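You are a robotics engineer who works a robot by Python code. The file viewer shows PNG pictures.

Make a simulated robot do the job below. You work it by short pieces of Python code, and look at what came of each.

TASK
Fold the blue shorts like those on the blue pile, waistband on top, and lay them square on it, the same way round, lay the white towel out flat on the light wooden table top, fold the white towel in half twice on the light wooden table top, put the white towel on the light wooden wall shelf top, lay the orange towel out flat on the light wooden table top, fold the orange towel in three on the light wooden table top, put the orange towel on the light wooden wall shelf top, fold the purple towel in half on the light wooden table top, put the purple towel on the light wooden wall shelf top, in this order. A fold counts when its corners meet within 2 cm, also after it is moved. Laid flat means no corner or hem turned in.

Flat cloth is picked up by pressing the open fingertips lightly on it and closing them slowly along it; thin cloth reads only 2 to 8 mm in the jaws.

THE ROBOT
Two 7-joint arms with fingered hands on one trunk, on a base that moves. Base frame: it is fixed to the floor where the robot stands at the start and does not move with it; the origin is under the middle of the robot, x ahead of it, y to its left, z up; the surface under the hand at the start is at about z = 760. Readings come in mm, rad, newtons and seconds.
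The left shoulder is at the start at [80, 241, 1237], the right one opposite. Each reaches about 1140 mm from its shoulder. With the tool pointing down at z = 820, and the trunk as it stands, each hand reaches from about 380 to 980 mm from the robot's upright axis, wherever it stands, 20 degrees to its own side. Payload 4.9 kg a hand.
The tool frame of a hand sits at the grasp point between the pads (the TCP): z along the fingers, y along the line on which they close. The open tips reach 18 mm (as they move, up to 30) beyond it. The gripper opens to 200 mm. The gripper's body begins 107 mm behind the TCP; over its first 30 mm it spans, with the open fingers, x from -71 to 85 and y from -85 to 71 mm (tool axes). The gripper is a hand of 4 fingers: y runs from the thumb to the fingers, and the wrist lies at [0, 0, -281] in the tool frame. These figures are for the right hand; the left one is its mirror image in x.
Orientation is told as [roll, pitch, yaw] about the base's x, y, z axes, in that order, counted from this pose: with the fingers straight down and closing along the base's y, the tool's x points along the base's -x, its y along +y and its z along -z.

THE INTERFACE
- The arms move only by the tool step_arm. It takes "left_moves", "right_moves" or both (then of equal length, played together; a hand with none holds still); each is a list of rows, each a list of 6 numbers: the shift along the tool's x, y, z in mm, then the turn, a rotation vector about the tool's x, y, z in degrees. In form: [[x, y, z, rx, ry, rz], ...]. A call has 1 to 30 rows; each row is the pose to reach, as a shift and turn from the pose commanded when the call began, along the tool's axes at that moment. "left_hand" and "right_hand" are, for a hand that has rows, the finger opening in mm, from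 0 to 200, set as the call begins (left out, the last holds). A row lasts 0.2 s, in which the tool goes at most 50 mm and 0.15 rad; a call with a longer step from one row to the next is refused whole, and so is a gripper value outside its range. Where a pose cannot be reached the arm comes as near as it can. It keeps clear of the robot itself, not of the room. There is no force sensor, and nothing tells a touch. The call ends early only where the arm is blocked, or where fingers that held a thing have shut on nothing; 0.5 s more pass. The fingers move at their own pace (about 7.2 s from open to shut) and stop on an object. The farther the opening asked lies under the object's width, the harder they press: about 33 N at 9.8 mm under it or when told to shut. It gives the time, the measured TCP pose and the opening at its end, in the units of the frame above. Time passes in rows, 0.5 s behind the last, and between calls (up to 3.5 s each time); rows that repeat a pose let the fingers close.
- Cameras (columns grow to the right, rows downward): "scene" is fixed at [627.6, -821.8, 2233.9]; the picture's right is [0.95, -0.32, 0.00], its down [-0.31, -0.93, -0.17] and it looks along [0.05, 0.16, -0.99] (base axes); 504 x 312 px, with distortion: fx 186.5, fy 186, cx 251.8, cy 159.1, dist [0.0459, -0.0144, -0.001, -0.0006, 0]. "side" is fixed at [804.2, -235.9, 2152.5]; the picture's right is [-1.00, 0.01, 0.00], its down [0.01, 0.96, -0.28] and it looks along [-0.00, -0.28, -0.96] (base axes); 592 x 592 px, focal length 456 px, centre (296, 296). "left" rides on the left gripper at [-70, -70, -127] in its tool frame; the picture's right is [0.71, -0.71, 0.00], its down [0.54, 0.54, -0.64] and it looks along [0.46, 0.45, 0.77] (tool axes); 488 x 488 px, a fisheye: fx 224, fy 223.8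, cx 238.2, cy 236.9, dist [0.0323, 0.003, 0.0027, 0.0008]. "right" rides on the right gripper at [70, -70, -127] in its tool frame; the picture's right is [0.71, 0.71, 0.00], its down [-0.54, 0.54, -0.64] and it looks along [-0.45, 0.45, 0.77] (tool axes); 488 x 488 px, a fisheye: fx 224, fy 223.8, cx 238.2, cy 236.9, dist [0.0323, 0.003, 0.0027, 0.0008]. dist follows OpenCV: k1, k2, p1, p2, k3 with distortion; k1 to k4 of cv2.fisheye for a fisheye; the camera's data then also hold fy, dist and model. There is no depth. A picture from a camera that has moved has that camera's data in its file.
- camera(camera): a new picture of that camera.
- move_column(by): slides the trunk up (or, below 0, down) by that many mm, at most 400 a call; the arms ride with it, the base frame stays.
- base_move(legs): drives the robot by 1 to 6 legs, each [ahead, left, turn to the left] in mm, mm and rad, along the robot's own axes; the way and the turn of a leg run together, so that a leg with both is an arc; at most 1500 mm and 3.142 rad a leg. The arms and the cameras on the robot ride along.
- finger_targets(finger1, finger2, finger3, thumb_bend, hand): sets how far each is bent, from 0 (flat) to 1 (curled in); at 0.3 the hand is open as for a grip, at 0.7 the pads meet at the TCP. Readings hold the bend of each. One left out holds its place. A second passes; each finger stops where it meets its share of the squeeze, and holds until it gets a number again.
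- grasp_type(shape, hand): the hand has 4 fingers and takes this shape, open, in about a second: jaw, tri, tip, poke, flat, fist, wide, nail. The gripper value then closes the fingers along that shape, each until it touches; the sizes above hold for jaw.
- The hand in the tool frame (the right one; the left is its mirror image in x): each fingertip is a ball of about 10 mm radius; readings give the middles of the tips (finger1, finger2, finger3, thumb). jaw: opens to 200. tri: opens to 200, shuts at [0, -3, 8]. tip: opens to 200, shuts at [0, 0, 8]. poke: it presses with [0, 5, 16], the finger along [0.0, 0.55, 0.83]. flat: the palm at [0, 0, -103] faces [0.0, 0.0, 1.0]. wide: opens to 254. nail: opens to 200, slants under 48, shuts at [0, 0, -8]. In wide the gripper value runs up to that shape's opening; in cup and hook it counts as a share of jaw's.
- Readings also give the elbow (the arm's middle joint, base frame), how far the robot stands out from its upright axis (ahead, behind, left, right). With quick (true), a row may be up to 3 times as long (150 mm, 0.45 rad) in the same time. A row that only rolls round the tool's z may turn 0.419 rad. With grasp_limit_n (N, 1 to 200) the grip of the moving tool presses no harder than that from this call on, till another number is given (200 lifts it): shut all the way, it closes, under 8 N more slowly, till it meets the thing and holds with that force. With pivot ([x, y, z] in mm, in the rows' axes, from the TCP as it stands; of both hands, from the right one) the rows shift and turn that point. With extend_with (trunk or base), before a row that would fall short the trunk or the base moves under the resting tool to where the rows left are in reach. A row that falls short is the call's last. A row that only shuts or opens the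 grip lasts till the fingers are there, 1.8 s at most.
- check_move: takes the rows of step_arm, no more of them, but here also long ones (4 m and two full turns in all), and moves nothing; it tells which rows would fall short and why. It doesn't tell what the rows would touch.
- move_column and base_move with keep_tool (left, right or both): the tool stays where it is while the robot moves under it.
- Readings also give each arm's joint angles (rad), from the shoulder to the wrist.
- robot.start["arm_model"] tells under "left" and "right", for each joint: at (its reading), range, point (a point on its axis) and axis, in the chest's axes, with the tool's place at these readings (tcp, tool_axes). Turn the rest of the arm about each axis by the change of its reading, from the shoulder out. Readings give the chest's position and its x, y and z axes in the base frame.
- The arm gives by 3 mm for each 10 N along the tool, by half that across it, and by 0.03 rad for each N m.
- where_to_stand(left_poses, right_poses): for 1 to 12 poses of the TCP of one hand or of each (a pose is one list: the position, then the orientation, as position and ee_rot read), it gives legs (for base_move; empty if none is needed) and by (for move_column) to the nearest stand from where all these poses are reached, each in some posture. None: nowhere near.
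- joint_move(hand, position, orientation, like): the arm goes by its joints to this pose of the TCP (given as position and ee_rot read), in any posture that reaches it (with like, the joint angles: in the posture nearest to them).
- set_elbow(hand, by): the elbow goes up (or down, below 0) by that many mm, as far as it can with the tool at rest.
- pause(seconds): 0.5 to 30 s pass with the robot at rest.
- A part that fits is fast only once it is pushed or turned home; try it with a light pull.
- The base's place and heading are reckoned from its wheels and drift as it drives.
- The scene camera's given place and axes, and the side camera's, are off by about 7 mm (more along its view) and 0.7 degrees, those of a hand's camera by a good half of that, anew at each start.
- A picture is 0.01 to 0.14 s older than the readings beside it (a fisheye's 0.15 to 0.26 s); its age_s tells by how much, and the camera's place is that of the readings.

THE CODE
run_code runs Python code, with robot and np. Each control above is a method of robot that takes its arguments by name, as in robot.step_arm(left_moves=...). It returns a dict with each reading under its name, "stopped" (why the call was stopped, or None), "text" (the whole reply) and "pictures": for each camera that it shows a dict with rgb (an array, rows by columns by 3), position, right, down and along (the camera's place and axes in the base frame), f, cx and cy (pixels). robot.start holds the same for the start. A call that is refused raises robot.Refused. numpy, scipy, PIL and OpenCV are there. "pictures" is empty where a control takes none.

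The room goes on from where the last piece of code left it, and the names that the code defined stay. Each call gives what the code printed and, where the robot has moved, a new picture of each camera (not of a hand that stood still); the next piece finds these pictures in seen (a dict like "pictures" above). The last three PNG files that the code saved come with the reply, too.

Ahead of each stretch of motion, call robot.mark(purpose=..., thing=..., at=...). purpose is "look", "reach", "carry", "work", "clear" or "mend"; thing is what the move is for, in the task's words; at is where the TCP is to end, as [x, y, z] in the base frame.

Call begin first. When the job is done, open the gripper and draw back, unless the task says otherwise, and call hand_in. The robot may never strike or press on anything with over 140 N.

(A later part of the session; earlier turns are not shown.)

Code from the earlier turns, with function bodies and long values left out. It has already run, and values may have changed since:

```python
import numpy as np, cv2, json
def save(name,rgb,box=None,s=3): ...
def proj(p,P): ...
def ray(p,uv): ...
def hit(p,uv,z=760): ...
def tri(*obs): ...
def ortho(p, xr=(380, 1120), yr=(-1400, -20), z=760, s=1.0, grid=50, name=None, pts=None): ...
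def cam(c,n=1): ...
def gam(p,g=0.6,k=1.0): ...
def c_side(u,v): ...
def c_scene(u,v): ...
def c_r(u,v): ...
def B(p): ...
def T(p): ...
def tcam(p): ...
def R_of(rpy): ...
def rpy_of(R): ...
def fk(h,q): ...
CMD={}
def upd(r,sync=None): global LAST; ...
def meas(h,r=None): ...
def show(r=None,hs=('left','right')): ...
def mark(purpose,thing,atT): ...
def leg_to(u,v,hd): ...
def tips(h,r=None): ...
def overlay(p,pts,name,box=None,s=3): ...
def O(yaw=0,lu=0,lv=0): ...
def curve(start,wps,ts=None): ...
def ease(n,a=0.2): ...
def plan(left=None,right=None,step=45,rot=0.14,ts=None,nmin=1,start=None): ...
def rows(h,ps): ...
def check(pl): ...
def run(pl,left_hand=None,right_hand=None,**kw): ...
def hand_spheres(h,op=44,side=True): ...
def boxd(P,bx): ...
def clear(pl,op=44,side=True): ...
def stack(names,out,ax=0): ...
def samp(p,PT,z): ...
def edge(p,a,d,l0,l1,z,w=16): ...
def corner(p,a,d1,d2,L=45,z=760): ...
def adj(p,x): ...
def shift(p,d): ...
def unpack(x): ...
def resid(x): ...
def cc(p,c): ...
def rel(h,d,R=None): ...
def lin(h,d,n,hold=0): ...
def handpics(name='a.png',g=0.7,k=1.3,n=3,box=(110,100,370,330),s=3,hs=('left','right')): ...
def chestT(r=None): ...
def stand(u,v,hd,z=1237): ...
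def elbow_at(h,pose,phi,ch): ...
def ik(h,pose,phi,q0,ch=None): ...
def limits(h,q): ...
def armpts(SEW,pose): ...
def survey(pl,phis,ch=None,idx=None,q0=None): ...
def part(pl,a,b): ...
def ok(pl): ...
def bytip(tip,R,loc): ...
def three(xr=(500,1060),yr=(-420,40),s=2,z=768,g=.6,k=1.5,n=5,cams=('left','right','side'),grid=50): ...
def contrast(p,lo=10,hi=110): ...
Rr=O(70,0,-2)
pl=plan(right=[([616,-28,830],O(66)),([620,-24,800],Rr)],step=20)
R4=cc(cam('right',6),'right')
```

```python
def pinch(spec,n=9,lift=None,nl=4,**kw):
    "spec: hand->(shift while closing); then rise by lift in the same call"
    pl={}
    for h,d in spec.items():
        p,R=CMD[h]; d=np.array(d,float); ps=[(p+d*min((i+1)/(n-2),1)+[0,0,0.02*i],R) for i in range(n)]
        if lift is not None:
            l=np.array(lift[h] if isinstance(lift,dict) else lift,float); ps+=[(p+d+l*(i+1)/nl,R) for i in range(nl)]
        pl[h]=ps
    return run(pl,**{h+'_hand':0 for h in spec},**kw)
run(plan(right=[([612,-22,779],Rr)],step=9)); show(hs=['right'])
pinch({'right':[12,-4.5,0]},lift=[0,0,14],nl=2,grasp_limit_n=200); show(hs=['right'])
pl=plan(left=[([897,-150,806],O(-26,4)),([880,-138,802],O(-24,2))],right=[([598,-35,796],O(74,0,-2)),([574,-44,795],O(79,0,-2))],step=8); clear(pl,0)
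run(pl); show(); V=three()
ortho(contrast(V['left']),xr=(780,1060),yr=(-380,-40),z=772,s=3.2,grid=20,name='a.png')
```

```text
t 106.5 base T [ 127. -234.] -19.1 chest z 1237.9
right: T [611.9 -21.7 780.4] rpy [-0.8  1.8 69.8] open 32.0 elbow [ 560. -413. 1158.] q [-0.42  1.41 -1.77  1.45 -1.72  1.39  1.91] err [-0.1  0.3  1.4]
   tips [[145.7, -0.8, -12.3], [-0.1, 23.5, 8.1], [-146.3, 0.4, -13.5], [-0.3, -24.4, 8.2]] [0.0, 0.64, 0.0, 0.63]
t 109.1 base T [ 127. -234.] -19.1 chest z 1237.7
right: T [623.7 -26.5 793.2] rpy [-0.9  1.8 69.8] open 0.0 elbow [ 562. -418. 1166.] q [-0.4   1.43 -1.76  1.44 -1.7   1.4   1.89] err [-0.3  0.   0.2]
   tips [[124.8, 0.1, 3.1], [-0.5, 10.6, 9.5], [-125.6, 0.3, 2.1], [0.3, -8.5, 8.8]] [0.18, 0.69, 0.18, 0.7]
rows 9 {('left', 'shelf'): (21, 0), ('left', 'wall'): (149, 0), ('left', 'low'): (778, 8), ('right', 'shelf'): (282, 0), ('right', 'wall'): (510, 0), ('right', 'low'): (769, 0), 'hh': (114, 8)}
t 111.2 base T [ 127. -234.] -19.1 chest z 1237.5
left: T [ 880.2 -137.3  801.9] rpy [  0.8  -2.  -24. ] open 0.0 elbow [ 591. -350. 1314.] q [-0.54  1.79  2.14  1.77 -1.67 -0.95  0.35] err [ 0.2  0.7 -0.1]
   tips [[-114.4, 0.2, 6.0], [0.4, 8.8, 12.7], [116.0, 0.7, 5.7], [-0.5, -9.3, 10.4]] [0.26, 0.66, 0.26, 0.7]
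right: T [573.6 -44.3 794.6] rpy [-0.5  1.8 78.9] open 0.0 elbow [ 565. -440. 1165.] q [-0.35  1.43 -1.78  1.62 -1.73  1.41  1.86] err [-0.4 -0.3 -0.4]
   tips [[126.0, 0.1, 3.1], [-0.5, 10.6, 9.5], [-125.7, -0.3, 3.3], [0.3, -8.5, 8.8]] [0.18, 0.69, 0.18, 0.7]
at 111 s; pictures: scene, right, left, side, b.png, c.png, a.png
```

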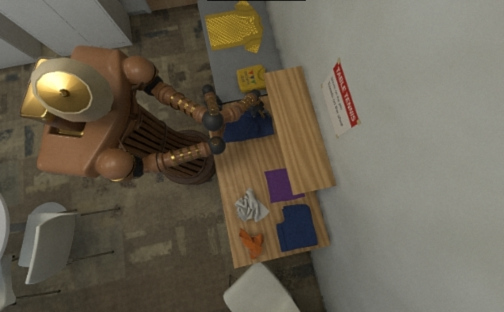

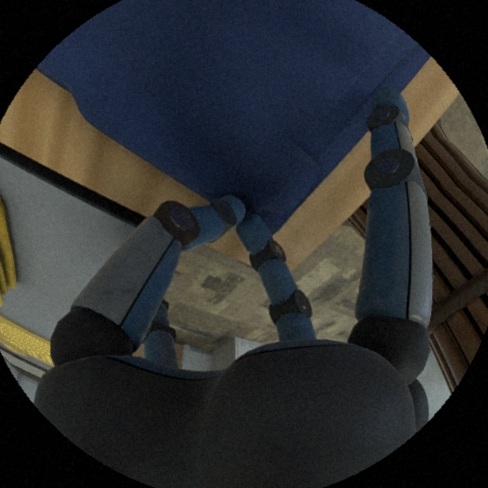

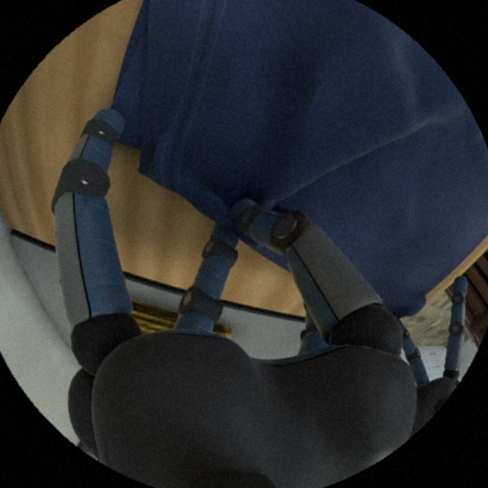

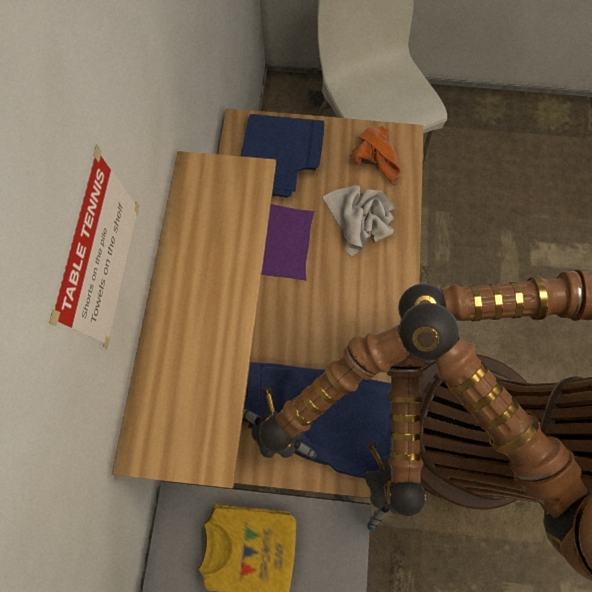

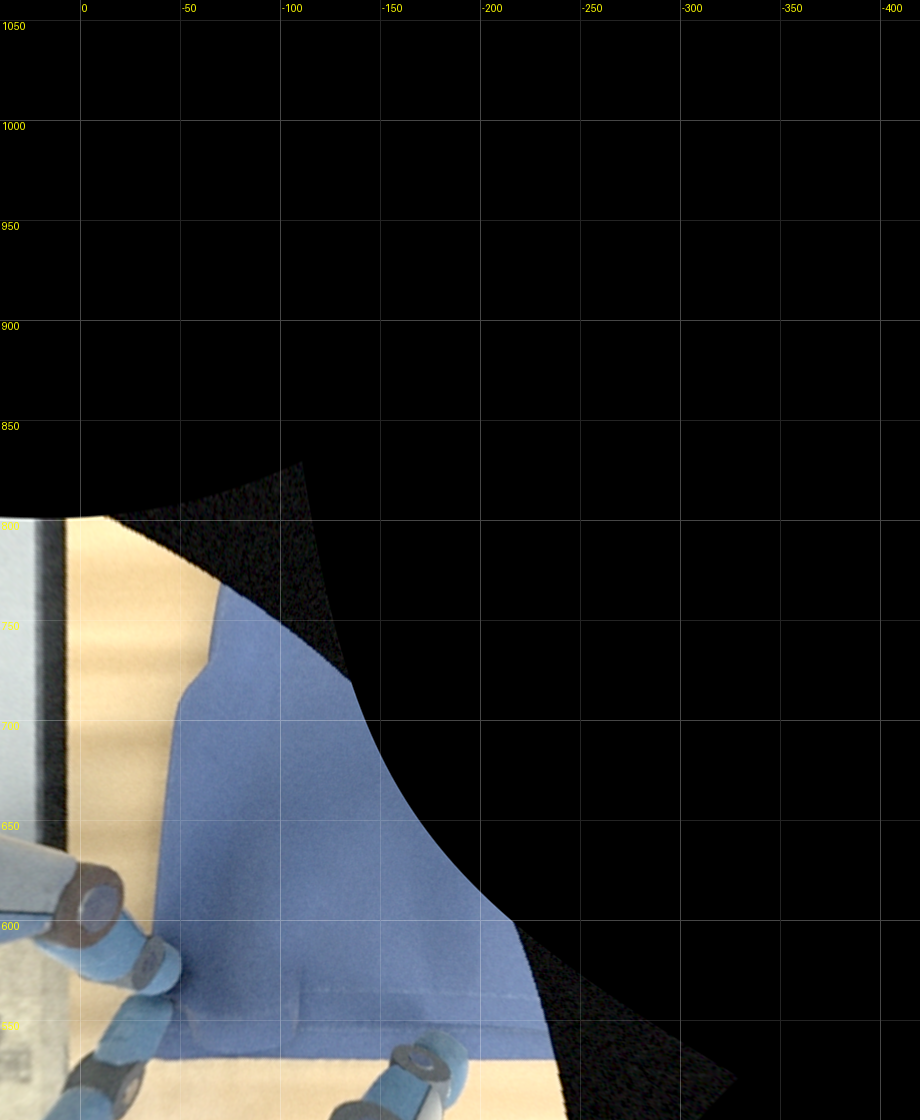

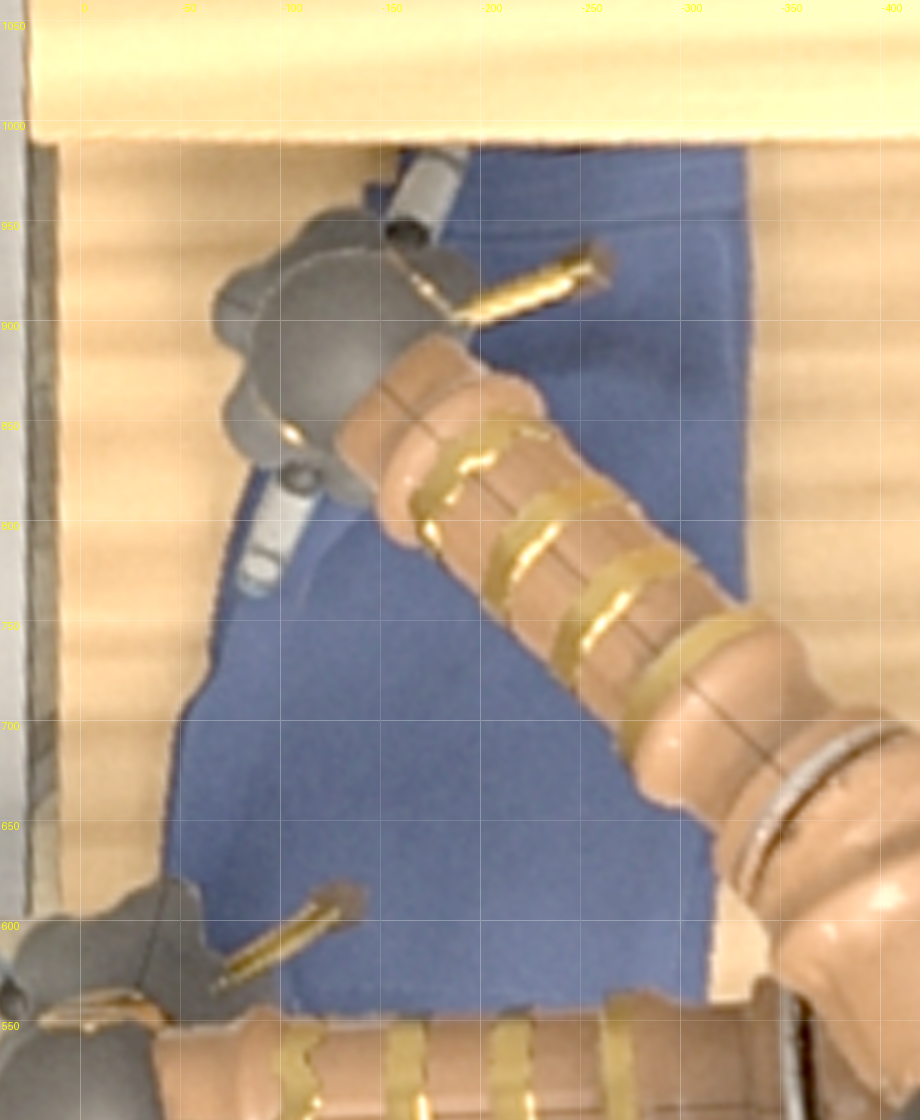

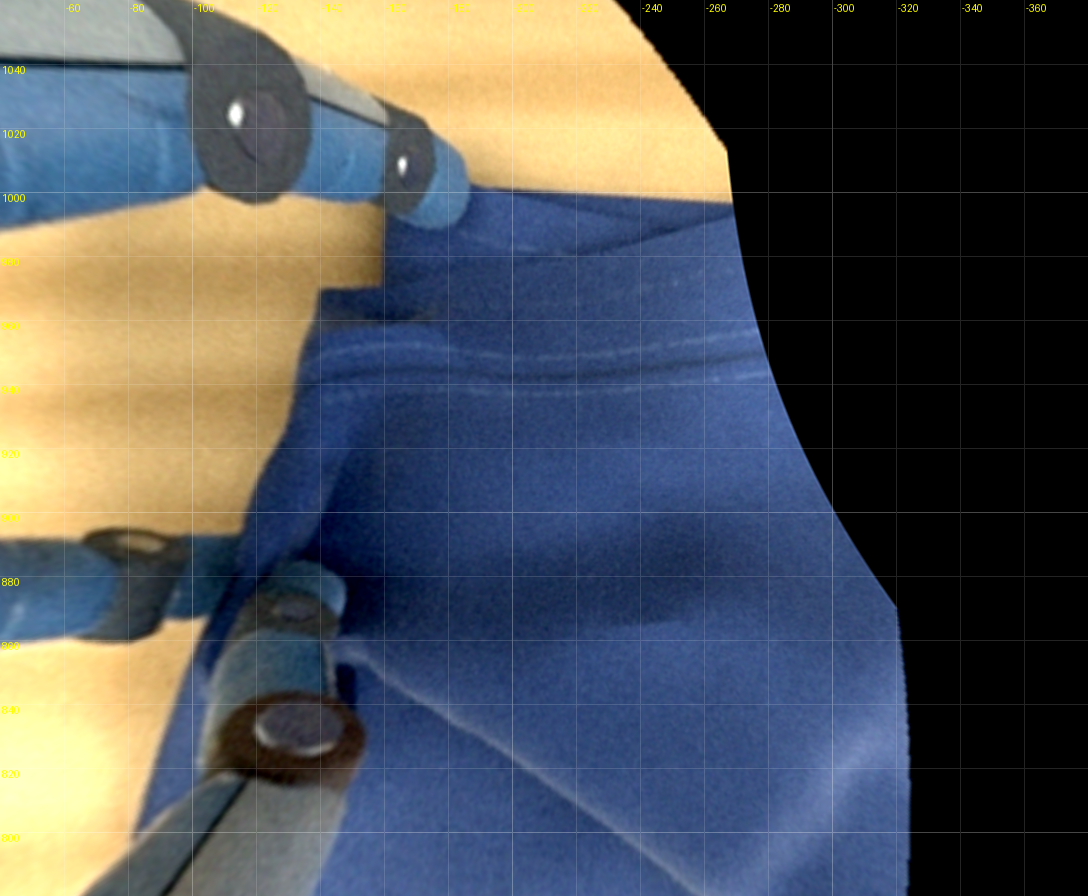

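```python
pl=plan(left=[([905,-200,860],O(-22,14,-5)),([922,-245,885],O(-20,20,-8))],right=[([577,-90,830],O(79)),([580,-130,852],O(79))],step=16,ts=[0,1.4,2.4]); clear(pl,0)
st={h:pl[h][-1] for h in pl}
pl2=plan(left=[([923,-208,850],O(-24,14,-4)),([923,-184,812],O(-26,8,0))],right=[([578,-85,828],O(79)),([577,-50,802],O(79))],step=12,ts=[0,1,2],start=st); clear(pl2,0)
pl={h:pl[h]+pl2[h] for h in pl}
print([round(np.linalg.norm(a[0]-b[0])) for a,b in zip(pl['left'],pl['right'])])
if ok(pl):
    run(pl); show(); V=three()
    ortho(contrast(V['left']),xr=(780,1060),yr=(-380,-40),z=772,s=3.2,grid=20,name='a.png')
```

```text
rows 12 {('left', 'shelf'): (35, 0), ('left', 'wall'): (145, 11), ('left', 'low'): (782, 0), ('right', 'shelf'): (306, 11), ('right', 'wall'): (543, 11), ('right', 'low'): (773, 0), 'hh': (116, 0)}
rows 11 {('left', 'shelf'): (18, 10), ('left', 'wall'): (139, 10), ('left', 'low'): (788, 10), ('right', 'shelf'): (307, 0), ('right', 'wall'): (543, 0), ('right', 'low'): (778, 10), 'hh': (154, 0)}
[322, 325, 330, 335, 339, 344, 348, 352, 356, 359, 361, 362, 363, 364, 365, 366, 366, 367, 368, 369, 370, 371, 371]
t 116.5 base T [ 127. -234.] -19.1 chest z 1236.5
left: T [ 922.9 -183.   812.2] rpy [  3.4  -7.4 -25.8] open 0.0 elbow [ 564. -380. 1279.] q [-0.64  1.71  2.03  1.7  -1.55 -0.99  0.39] err [-0.1  1.   0.2]
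   tips [[-114.4, 0.2, 6.0], [0.4, 8.8, 12.7], [116.0, 0.7, 5.7], [-0.5, -9.3, 10.4]] [0.26, 0.67, 0.26, 0.7]
right: T [576.9 -49.7 802.4] rpy [-0.1  0.2 79.1] open 0.0 elbow [ 567. -455. 1168.] q [-0.32  1.44 -1.77  1.65 -1.73  1.39  1.85] err [-0.1  0.3  0.4]
   tips [[125.4, -0.3, 1.6], [-0.5, 10.6, 9.5], [-125.9, 0.1, 2.0], [0.3, -8.5, 8.8]] [0.18, 0.69, 0.18, 0.7]
at 116 s; pictures: scene, right, left, side, b.png, c.png, a.png
```

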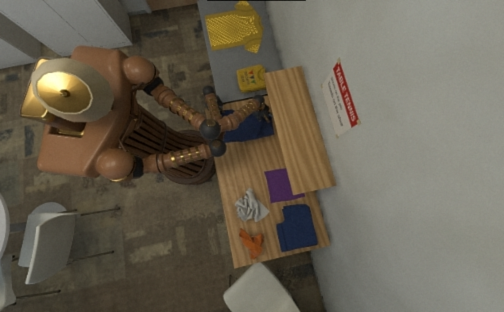

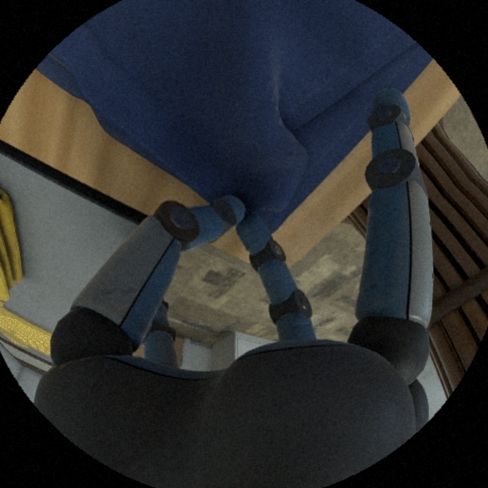

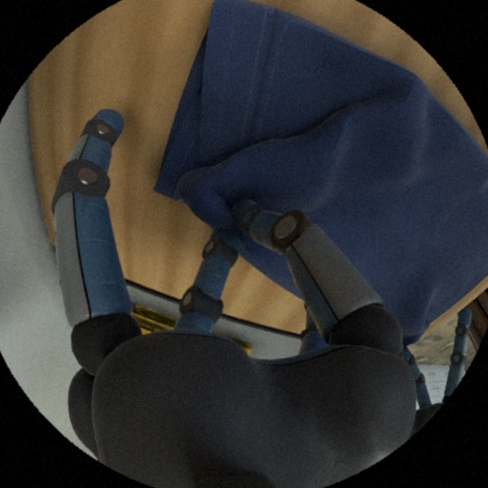

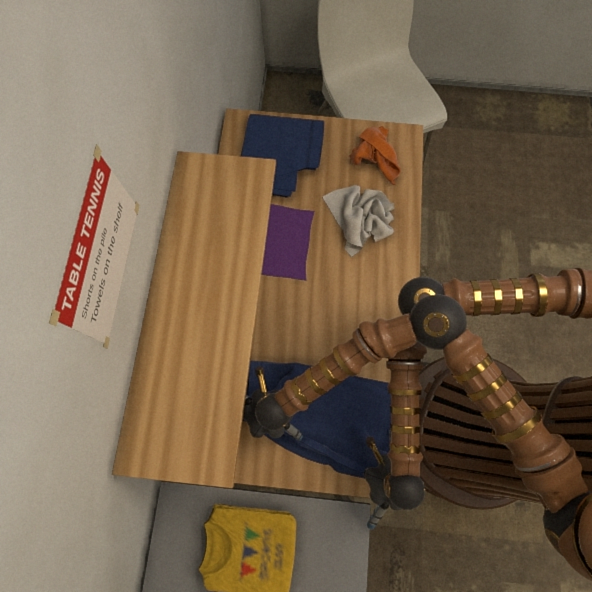

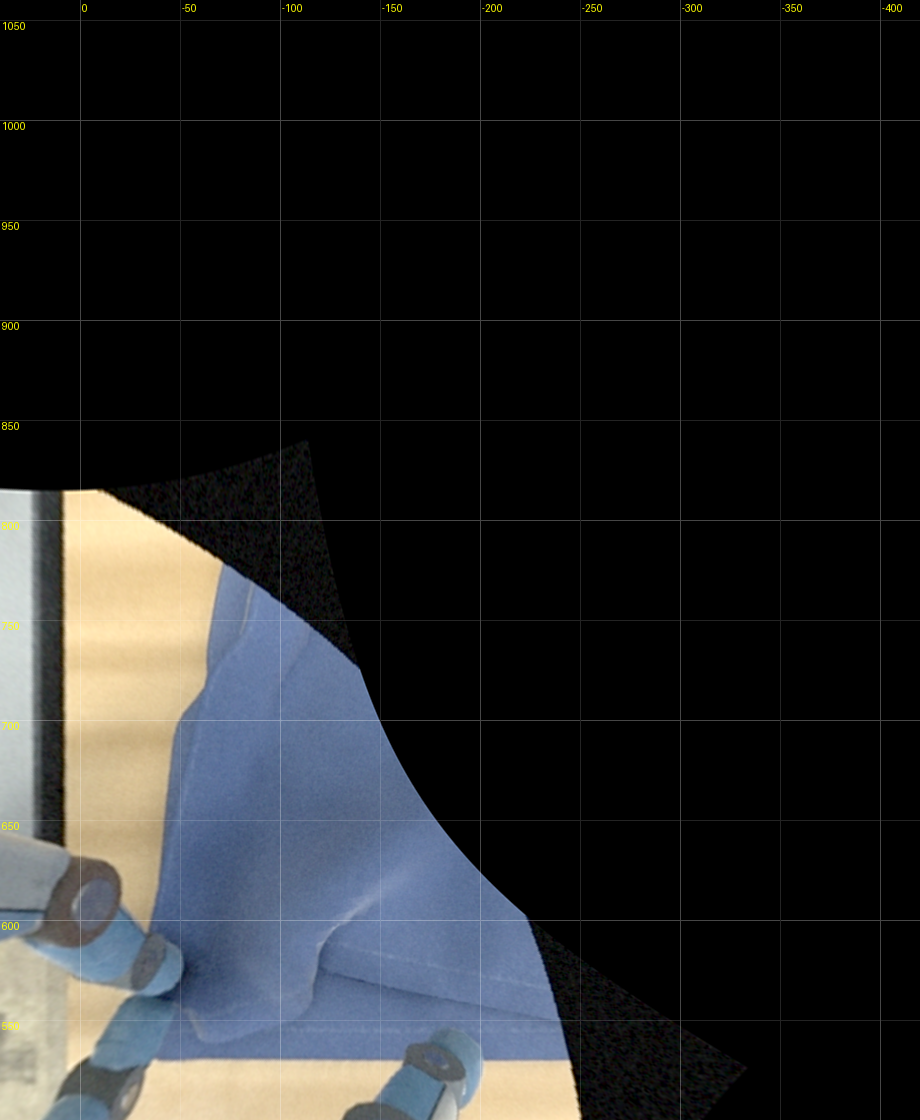

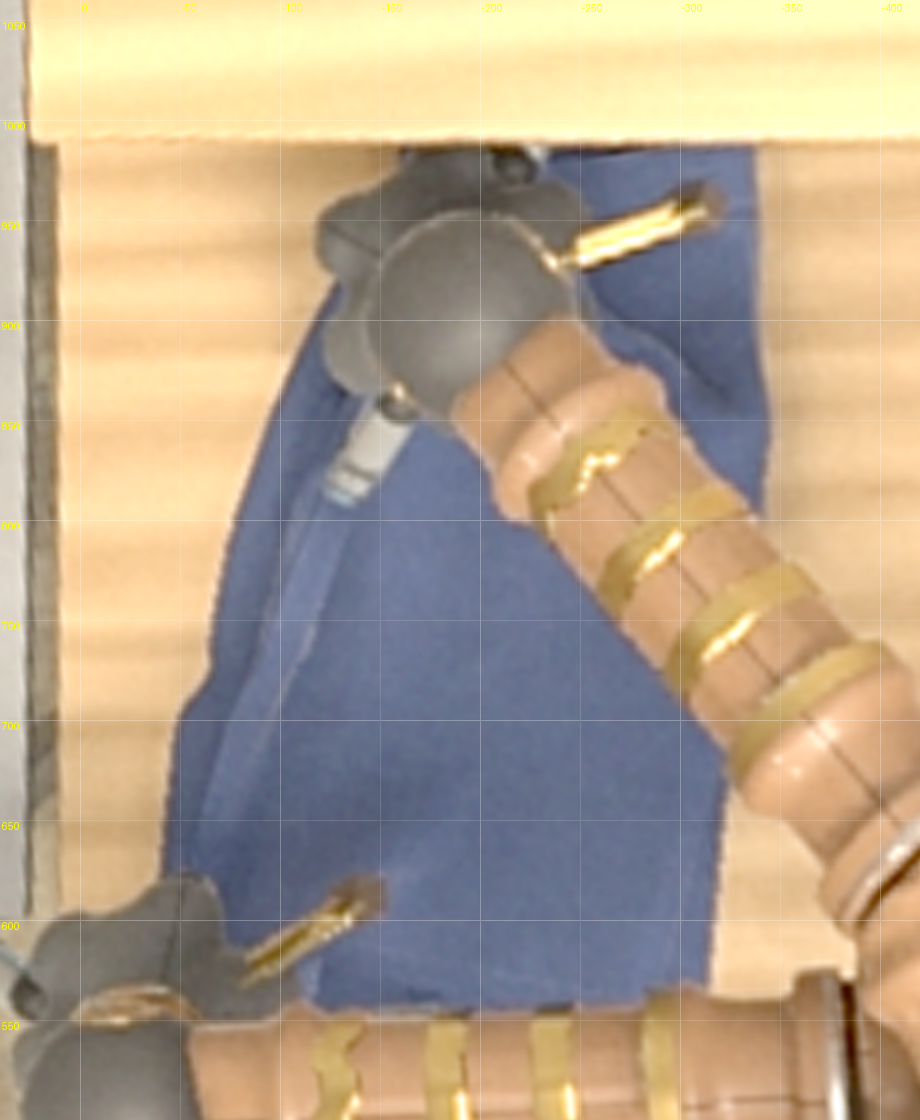

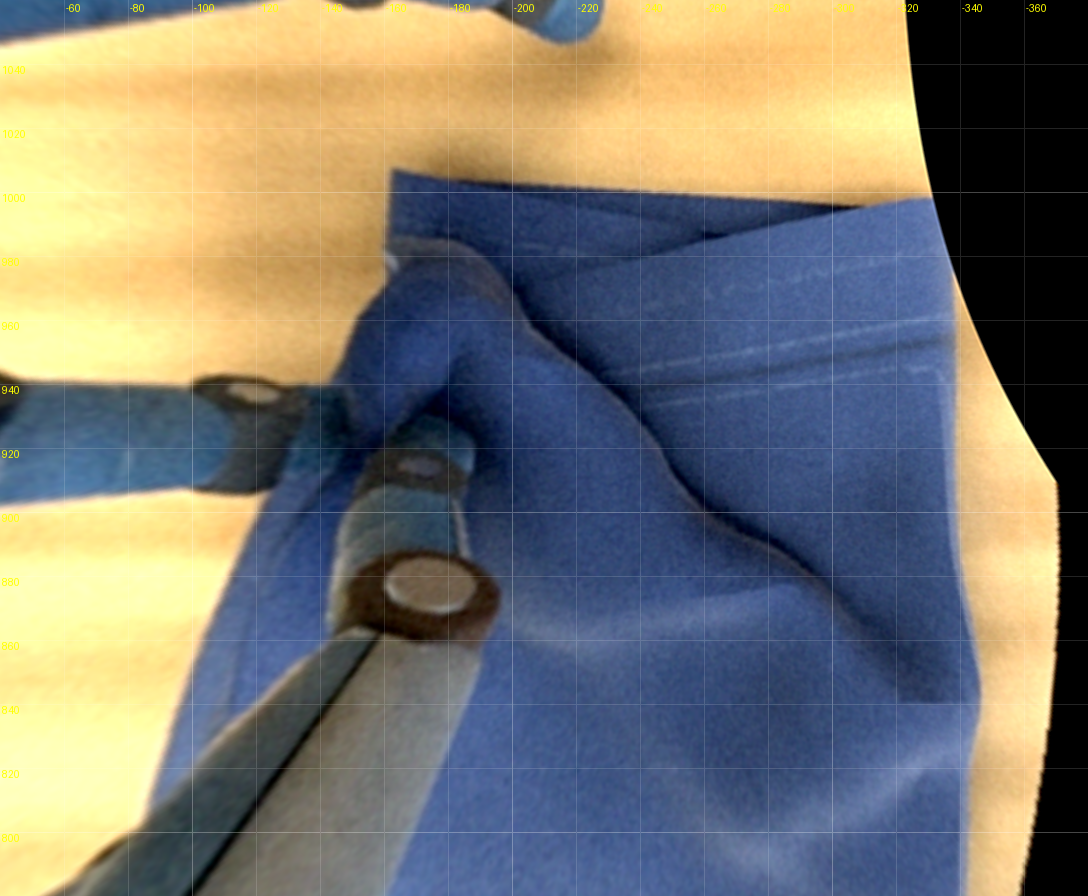

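```python
p,R=CMD['left']
pl=plan(left=[(p+[-8,6,-4],R),(p+[-8,6,20],O(-26,10)),([925,-180,870],O(-20,18))],nmin=14,ts=[0,1.6,2.4,3.4]); clear(pl,30)
run(pl,left_hand=30); show(hs=['left']); V=three()
ortho(contrast(V['left']),xr=(780,1060),yr=(-380,-40),z=772,s=3.2,grid=20,name='a.png')
```

```text
rows 14 {('left', 'shelf'): (19, 0), ('left', 'wall'): (139, 13), ('left', 'low'): (783, 5), 'hh': (143, 11)}
t 119.8 base T [ 127. -234.] -19.1 chest z 1237.3
left: T [ 925.1 -178.8  870.3] rpy [  6.3 -17.  -20.9] open 30.1 elbow [ 531. -398. 1321.] q [-0.72  1.8   1.99  1.87 -1.4  -0.89  0.33] err [0.1 1.2 0.3]
   tips [[-145.5, -0.2, -12.7], [0.6, 25.1, 8.7], [145.1, -0.2, -12.9], [-0.3, -24.7, 8.8]] [0.0, 0.64, 0.0, 0.64]
at 120 s; pictures: scene, left, side, b.png, c.png, a.png
```

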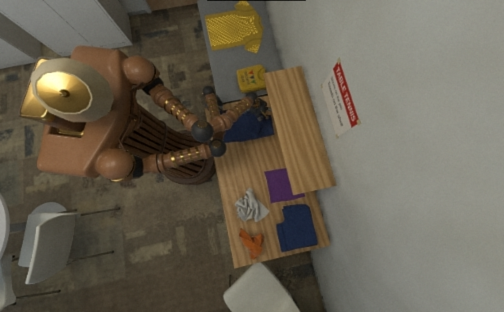

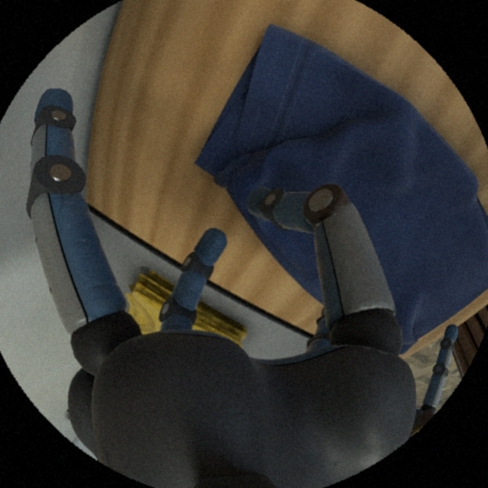

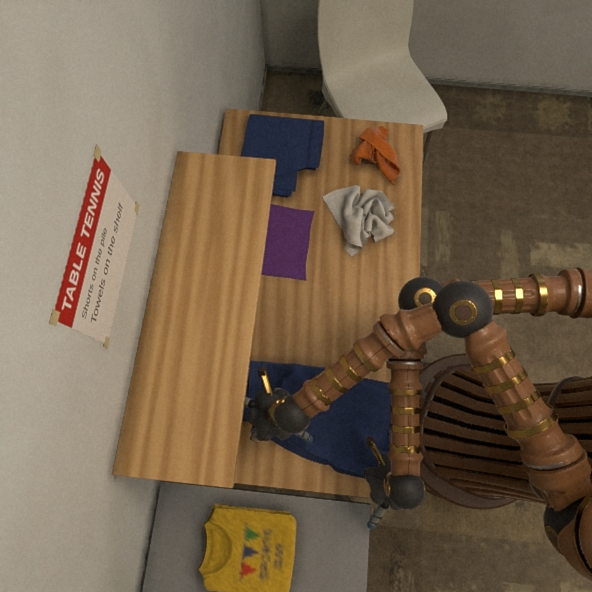

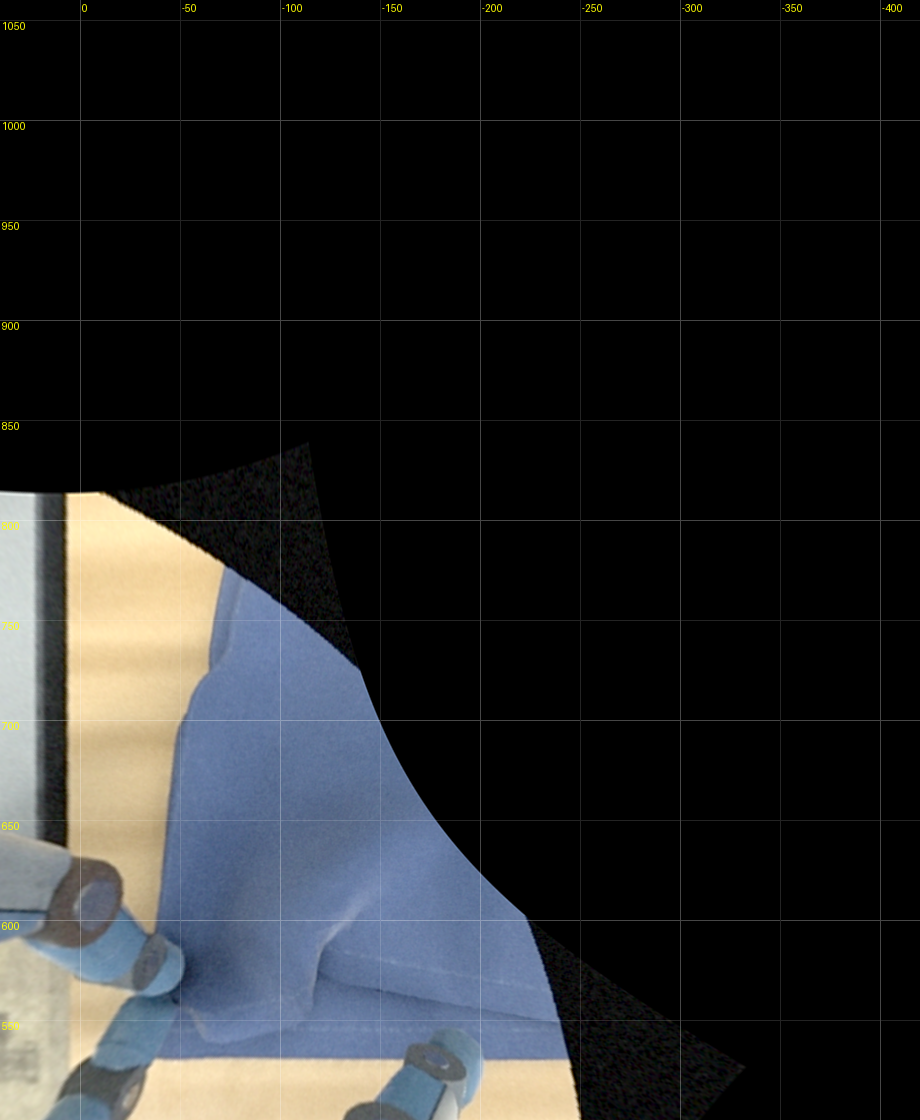

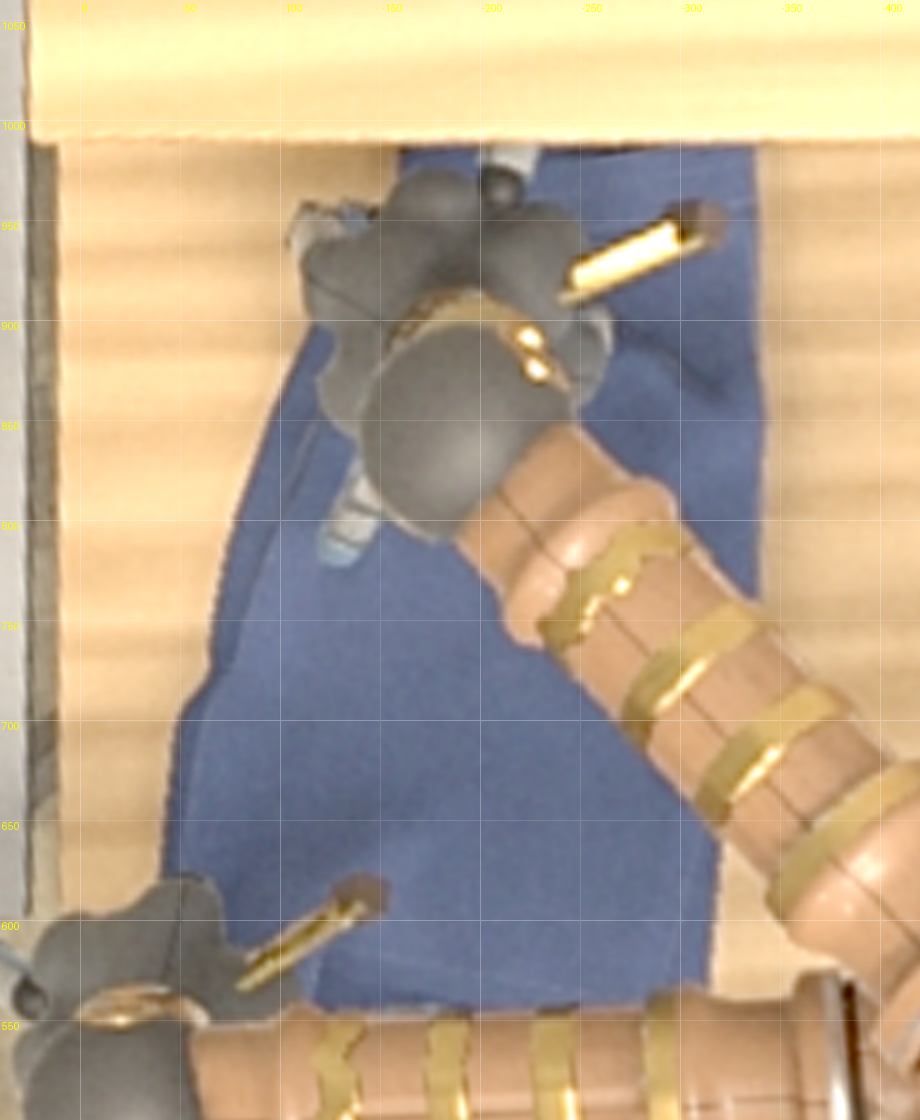

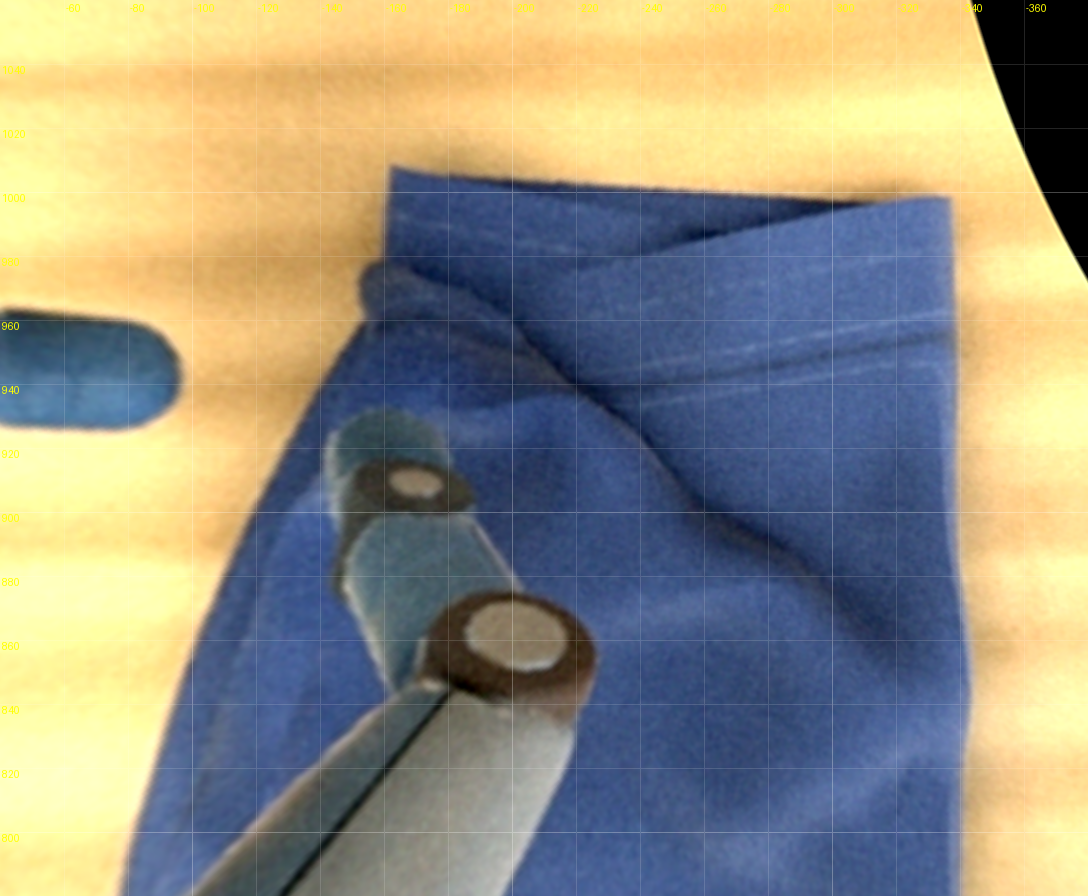

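```python
mark('mend','blue shorts',[572,-43,792])
run(plan(right=[([571,-43,791],O(82))],step=6))
p,R=CMD['right']
pl=plan(right=[(p+[-3,0,1],R),(p+[-3,0,25],R),([570,-90,900],O(60))],left=[([900,-170,885],O(-20,14)),([860,-150,900],O(-20,8)),([800,-130,930],O(-20,0))],nmin=15,ts=[0,1.6,2.2,3.4]); clear(pl,40)
run(pl,right_hand=40); show(); V=three()
# postures for a square stand
ch=stand(30,-175,0)
for h,pose,phi,q0 in(('left',(np.array([560,-60,900.]),O(180)),80,[.5,1.5,-1.8,1.9,-1.7,1.4,1.5]),('left',(np.array([560,-60,900.]),O(0)),80,[.5,1.5,-1.8,1.9,1.4,-1.4,1.5]),('right',(np.array([560,-290,900.]),O(0)),80,[.5,1.5,-1.8,1.9,-1.7,1.4,1.5])):
    q,sew=ik(h,pose,phi,np.array(q0),ch); print(h,q.round(2),sew[1].round(0))
```

```text
rows 15 {('left', 'shelf'): (47, 6), ('left', 'wall'): (139, 0), ('left', 'low'): (830, 0), ('right', 'shelf'): (309, 14), ('right', 'wall'): (547, 14), ('right', 'low'): (767, 0), 'hh': (33, 12)}
t 124.9 base T [ 127. -234.] -19.1 chest z 1237.5
left: T [ 799.8 -128.9  930.4] rpy [ -0.1  -0.4 -19.8] open 30.1 elbow [ 515. -397. 1364.] q [-0.76  1.88  1.86  2.05 -1.72 -1.18  0.35] err [-0.2  1.1  0.4]
   tips [[-145.5, -0.2, -12.7], [0.6, 25.1, 8.7], [145.1, -0.2, -12.9], [-0.3, -24.7, 8.8]] [0.0, 0.64, 0.0, 0.64]
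right: T [569.5 -90.4 900.1] rpy [ 0.2  0.  60.3] open 40.0 elbow [ 572. -503. 1219.] q [-0.21  1.54 -1.66  1.81 -1.63  1.49  2.21] err [-0.5 -0.4  0.1]
   tips [[145.2, 0.0, -12.4], [-0.2, 29.6, 8.0], [-144.9, 0.0, -12.2], [-1.0, -29.9, 7.8]] [0.0, 0.62, 0.0, 0.62]
left [ 0.72  1.66 -1.77  2.17 -1.61  1.36  3.01] [ 467.  335. 1267.]
left [ 0.72  1.66 -1.77  2.17  1.53 -1.36  3.01] [ 467.  335. 1267.]
right [ 0.74  1.65 -1.77  2.18 -1.61  1.36  3.  ] [ 462. -684. 1268.]
at 125 s; pictures: scene, right, left, side, a.png, b.png, c.png
```

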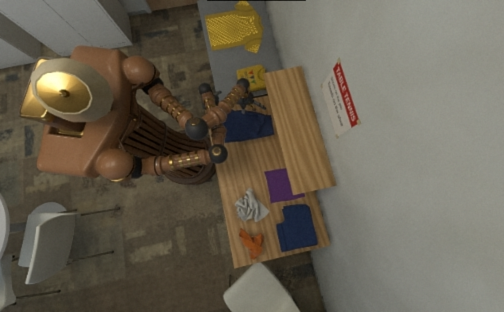

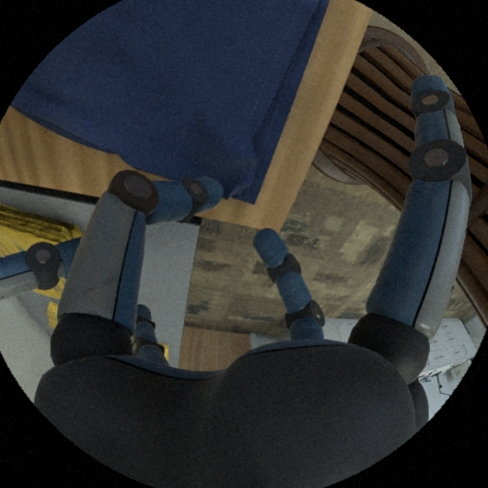

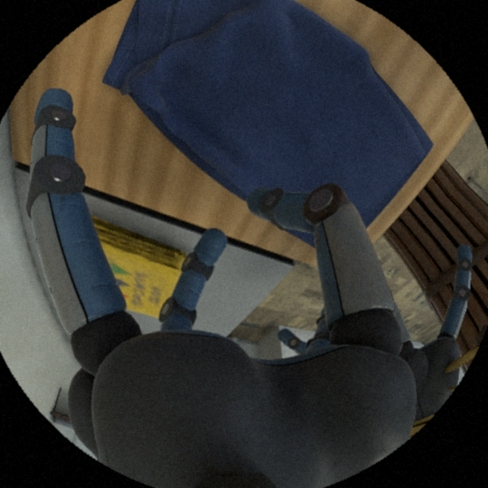

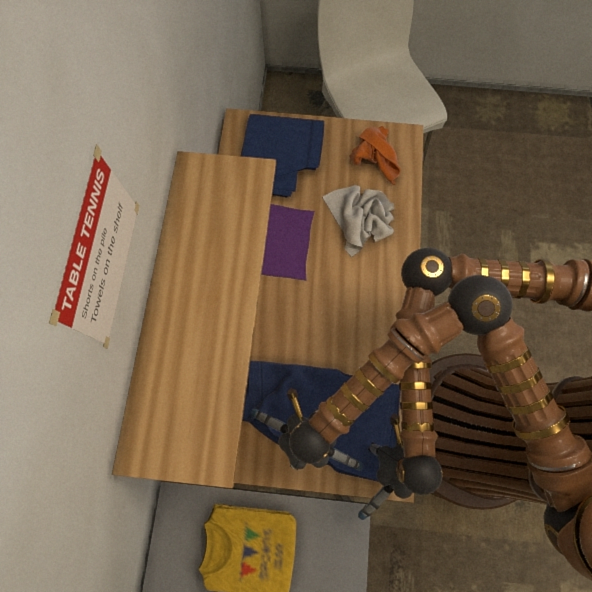

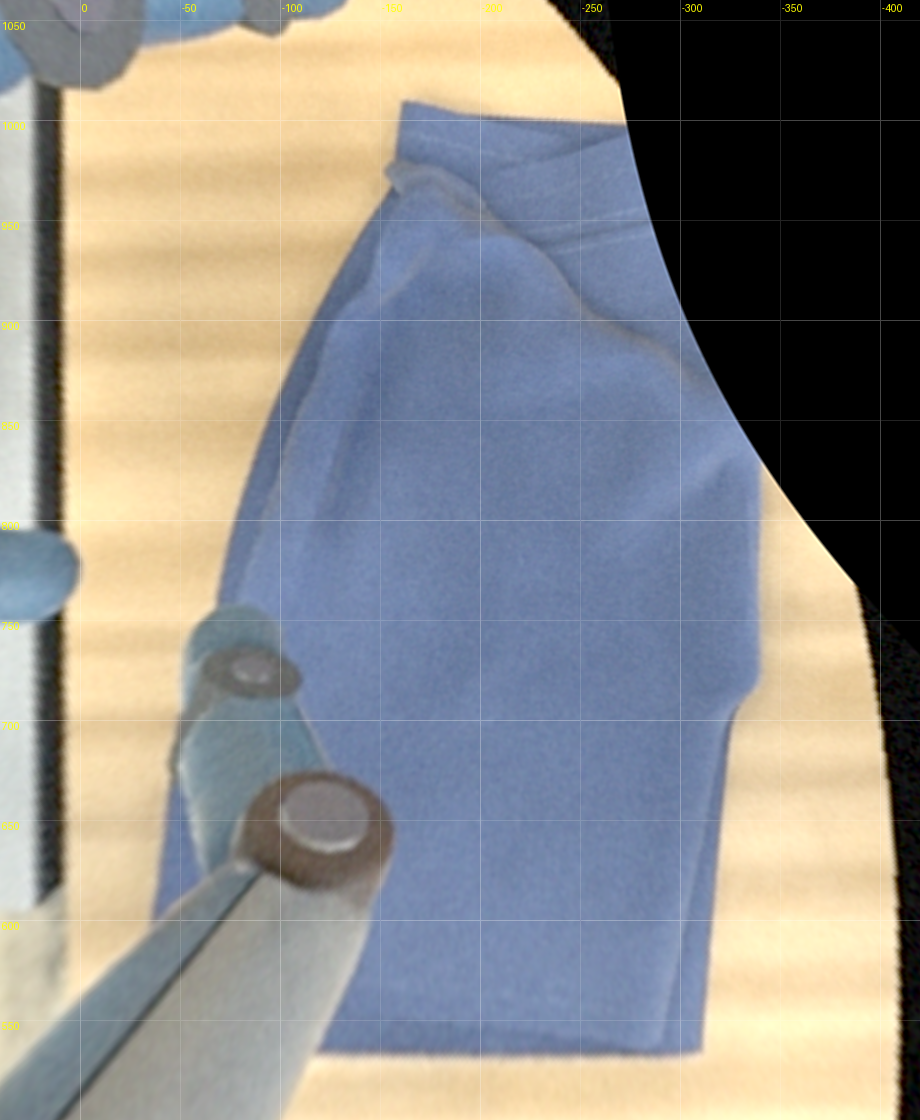

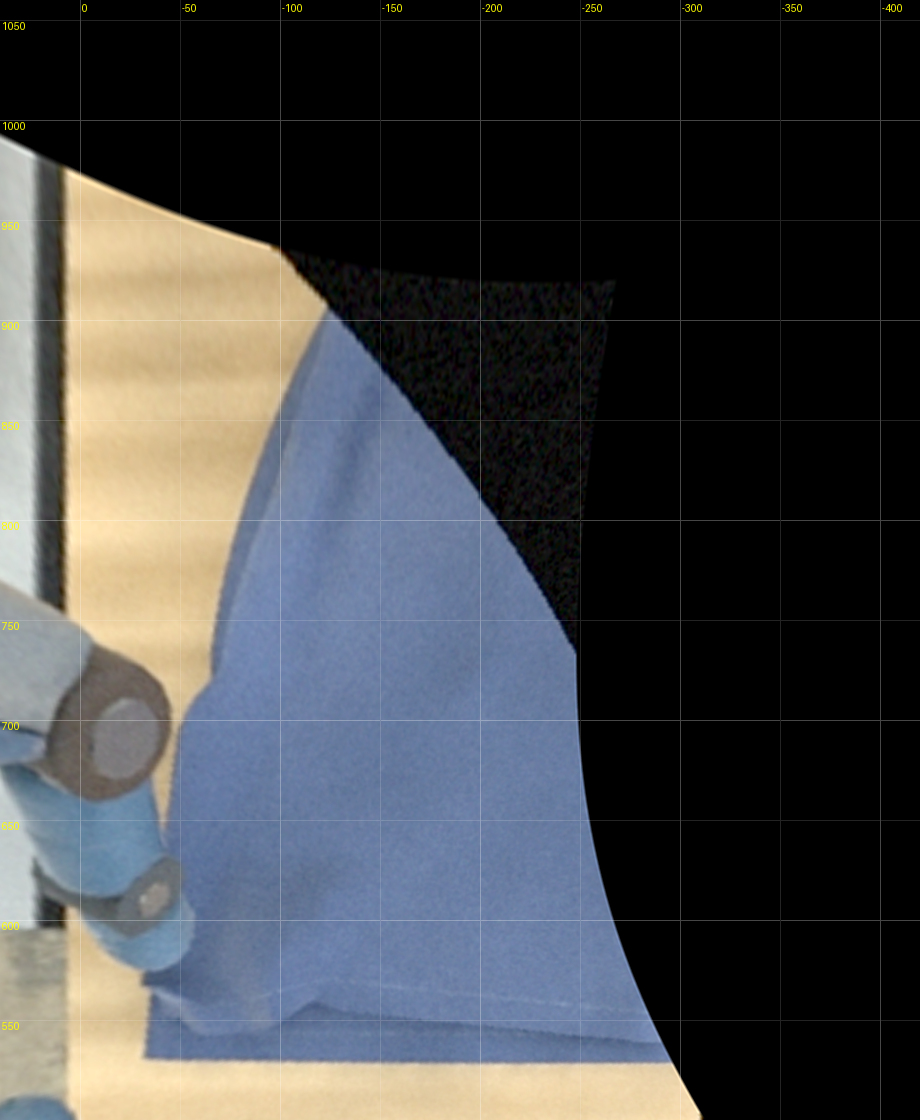

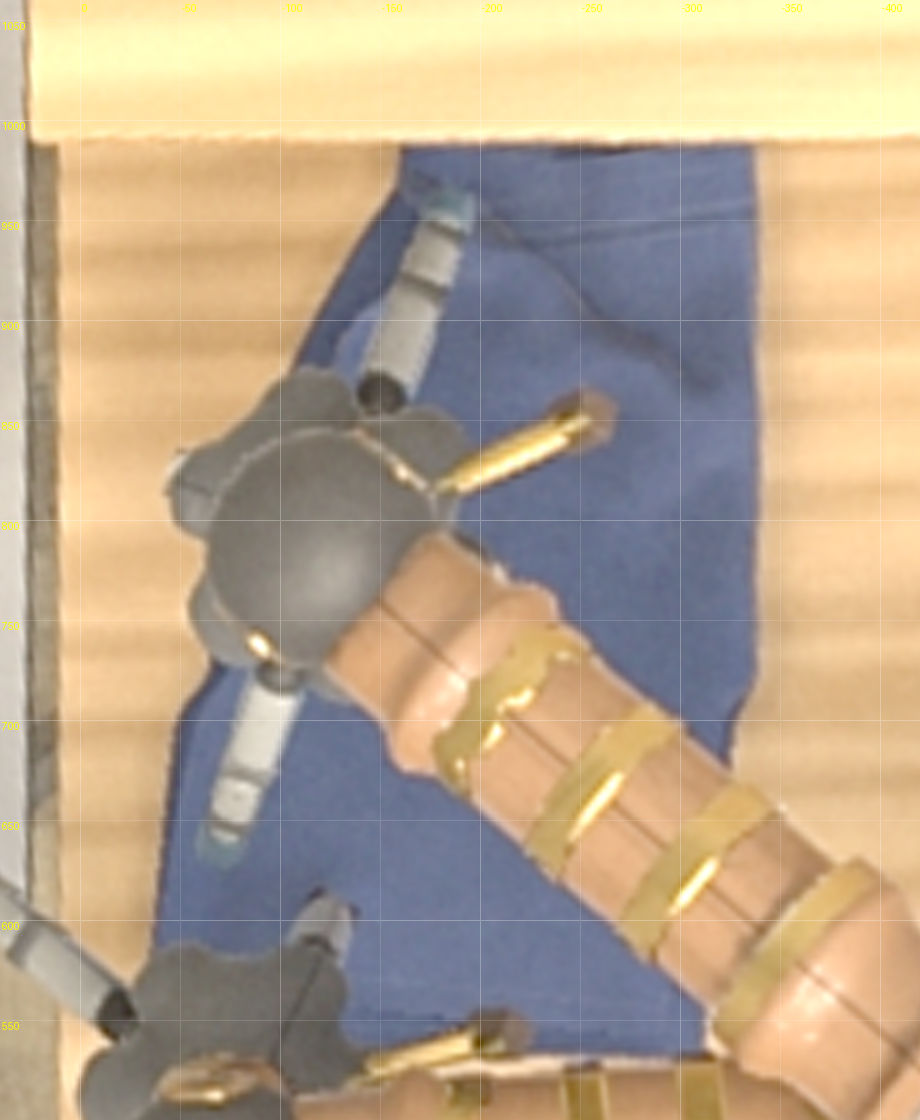

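```python
F2r=[-0.2,29.6,8.0]; Rd=O(75,14,-4)
pl=plan(right=[bytip([580,-44,830],O(70,9,-3),F2r),bytip([578,-42,795],Rd,F2r),bytip([577,-42,774.6],Rd,F2r)],step=16)
st={'right':pl['right'][-1]}
pl['right']+=plan(right=[bytip([540,-42,774.4],Rd,F2r)],step=6,start=st)['right']
clear(pl,40); mark('mend','blue shorts',pl['right'][-1][0]); run(pl); show(hs=['right'])
R4=cc(cam('right',6),'right')
ortho(contrast(R4),xr=(490,750),yr=(-220,40),z=765,s=4,grid=20,name='a.png',pts=[T(t) for t in tips('right')])
ortho(contrast(cc(cam('left',6),'left')),xr=(500,1060),yr=(-420,40),s=2,z=766,name='b.png')
```

```text
rows 20 {('right', 'shelf'): (301, 3), ('right', 'wall'): (532, 4), ('right', 'low'): (758, 19), 'hh': (-1, 5)}
t 129.3 base T [ 127. -234.] -19.1 chest z 1237.5
right: T [565.1 -48.8 789.6] rpy [-14.4   0.   75. ] open 41.6 elbow [ 566. -421. 1184.] q [-0.4   1.48 -1.88  1.76 -1.94  1.43  2.17] err [-0.6  0.3  0. ]
   tips [[145.2, 0.0, -12.4], [-0.2, 29.6, 8.0], [-144.9, 0.0, -12.2], [-1.0, -29.9, 7.8]] [0.0, 0.62, 0.0, 0.62]
at 129 s; pictures: scene, right, side, a.png, b.png
```

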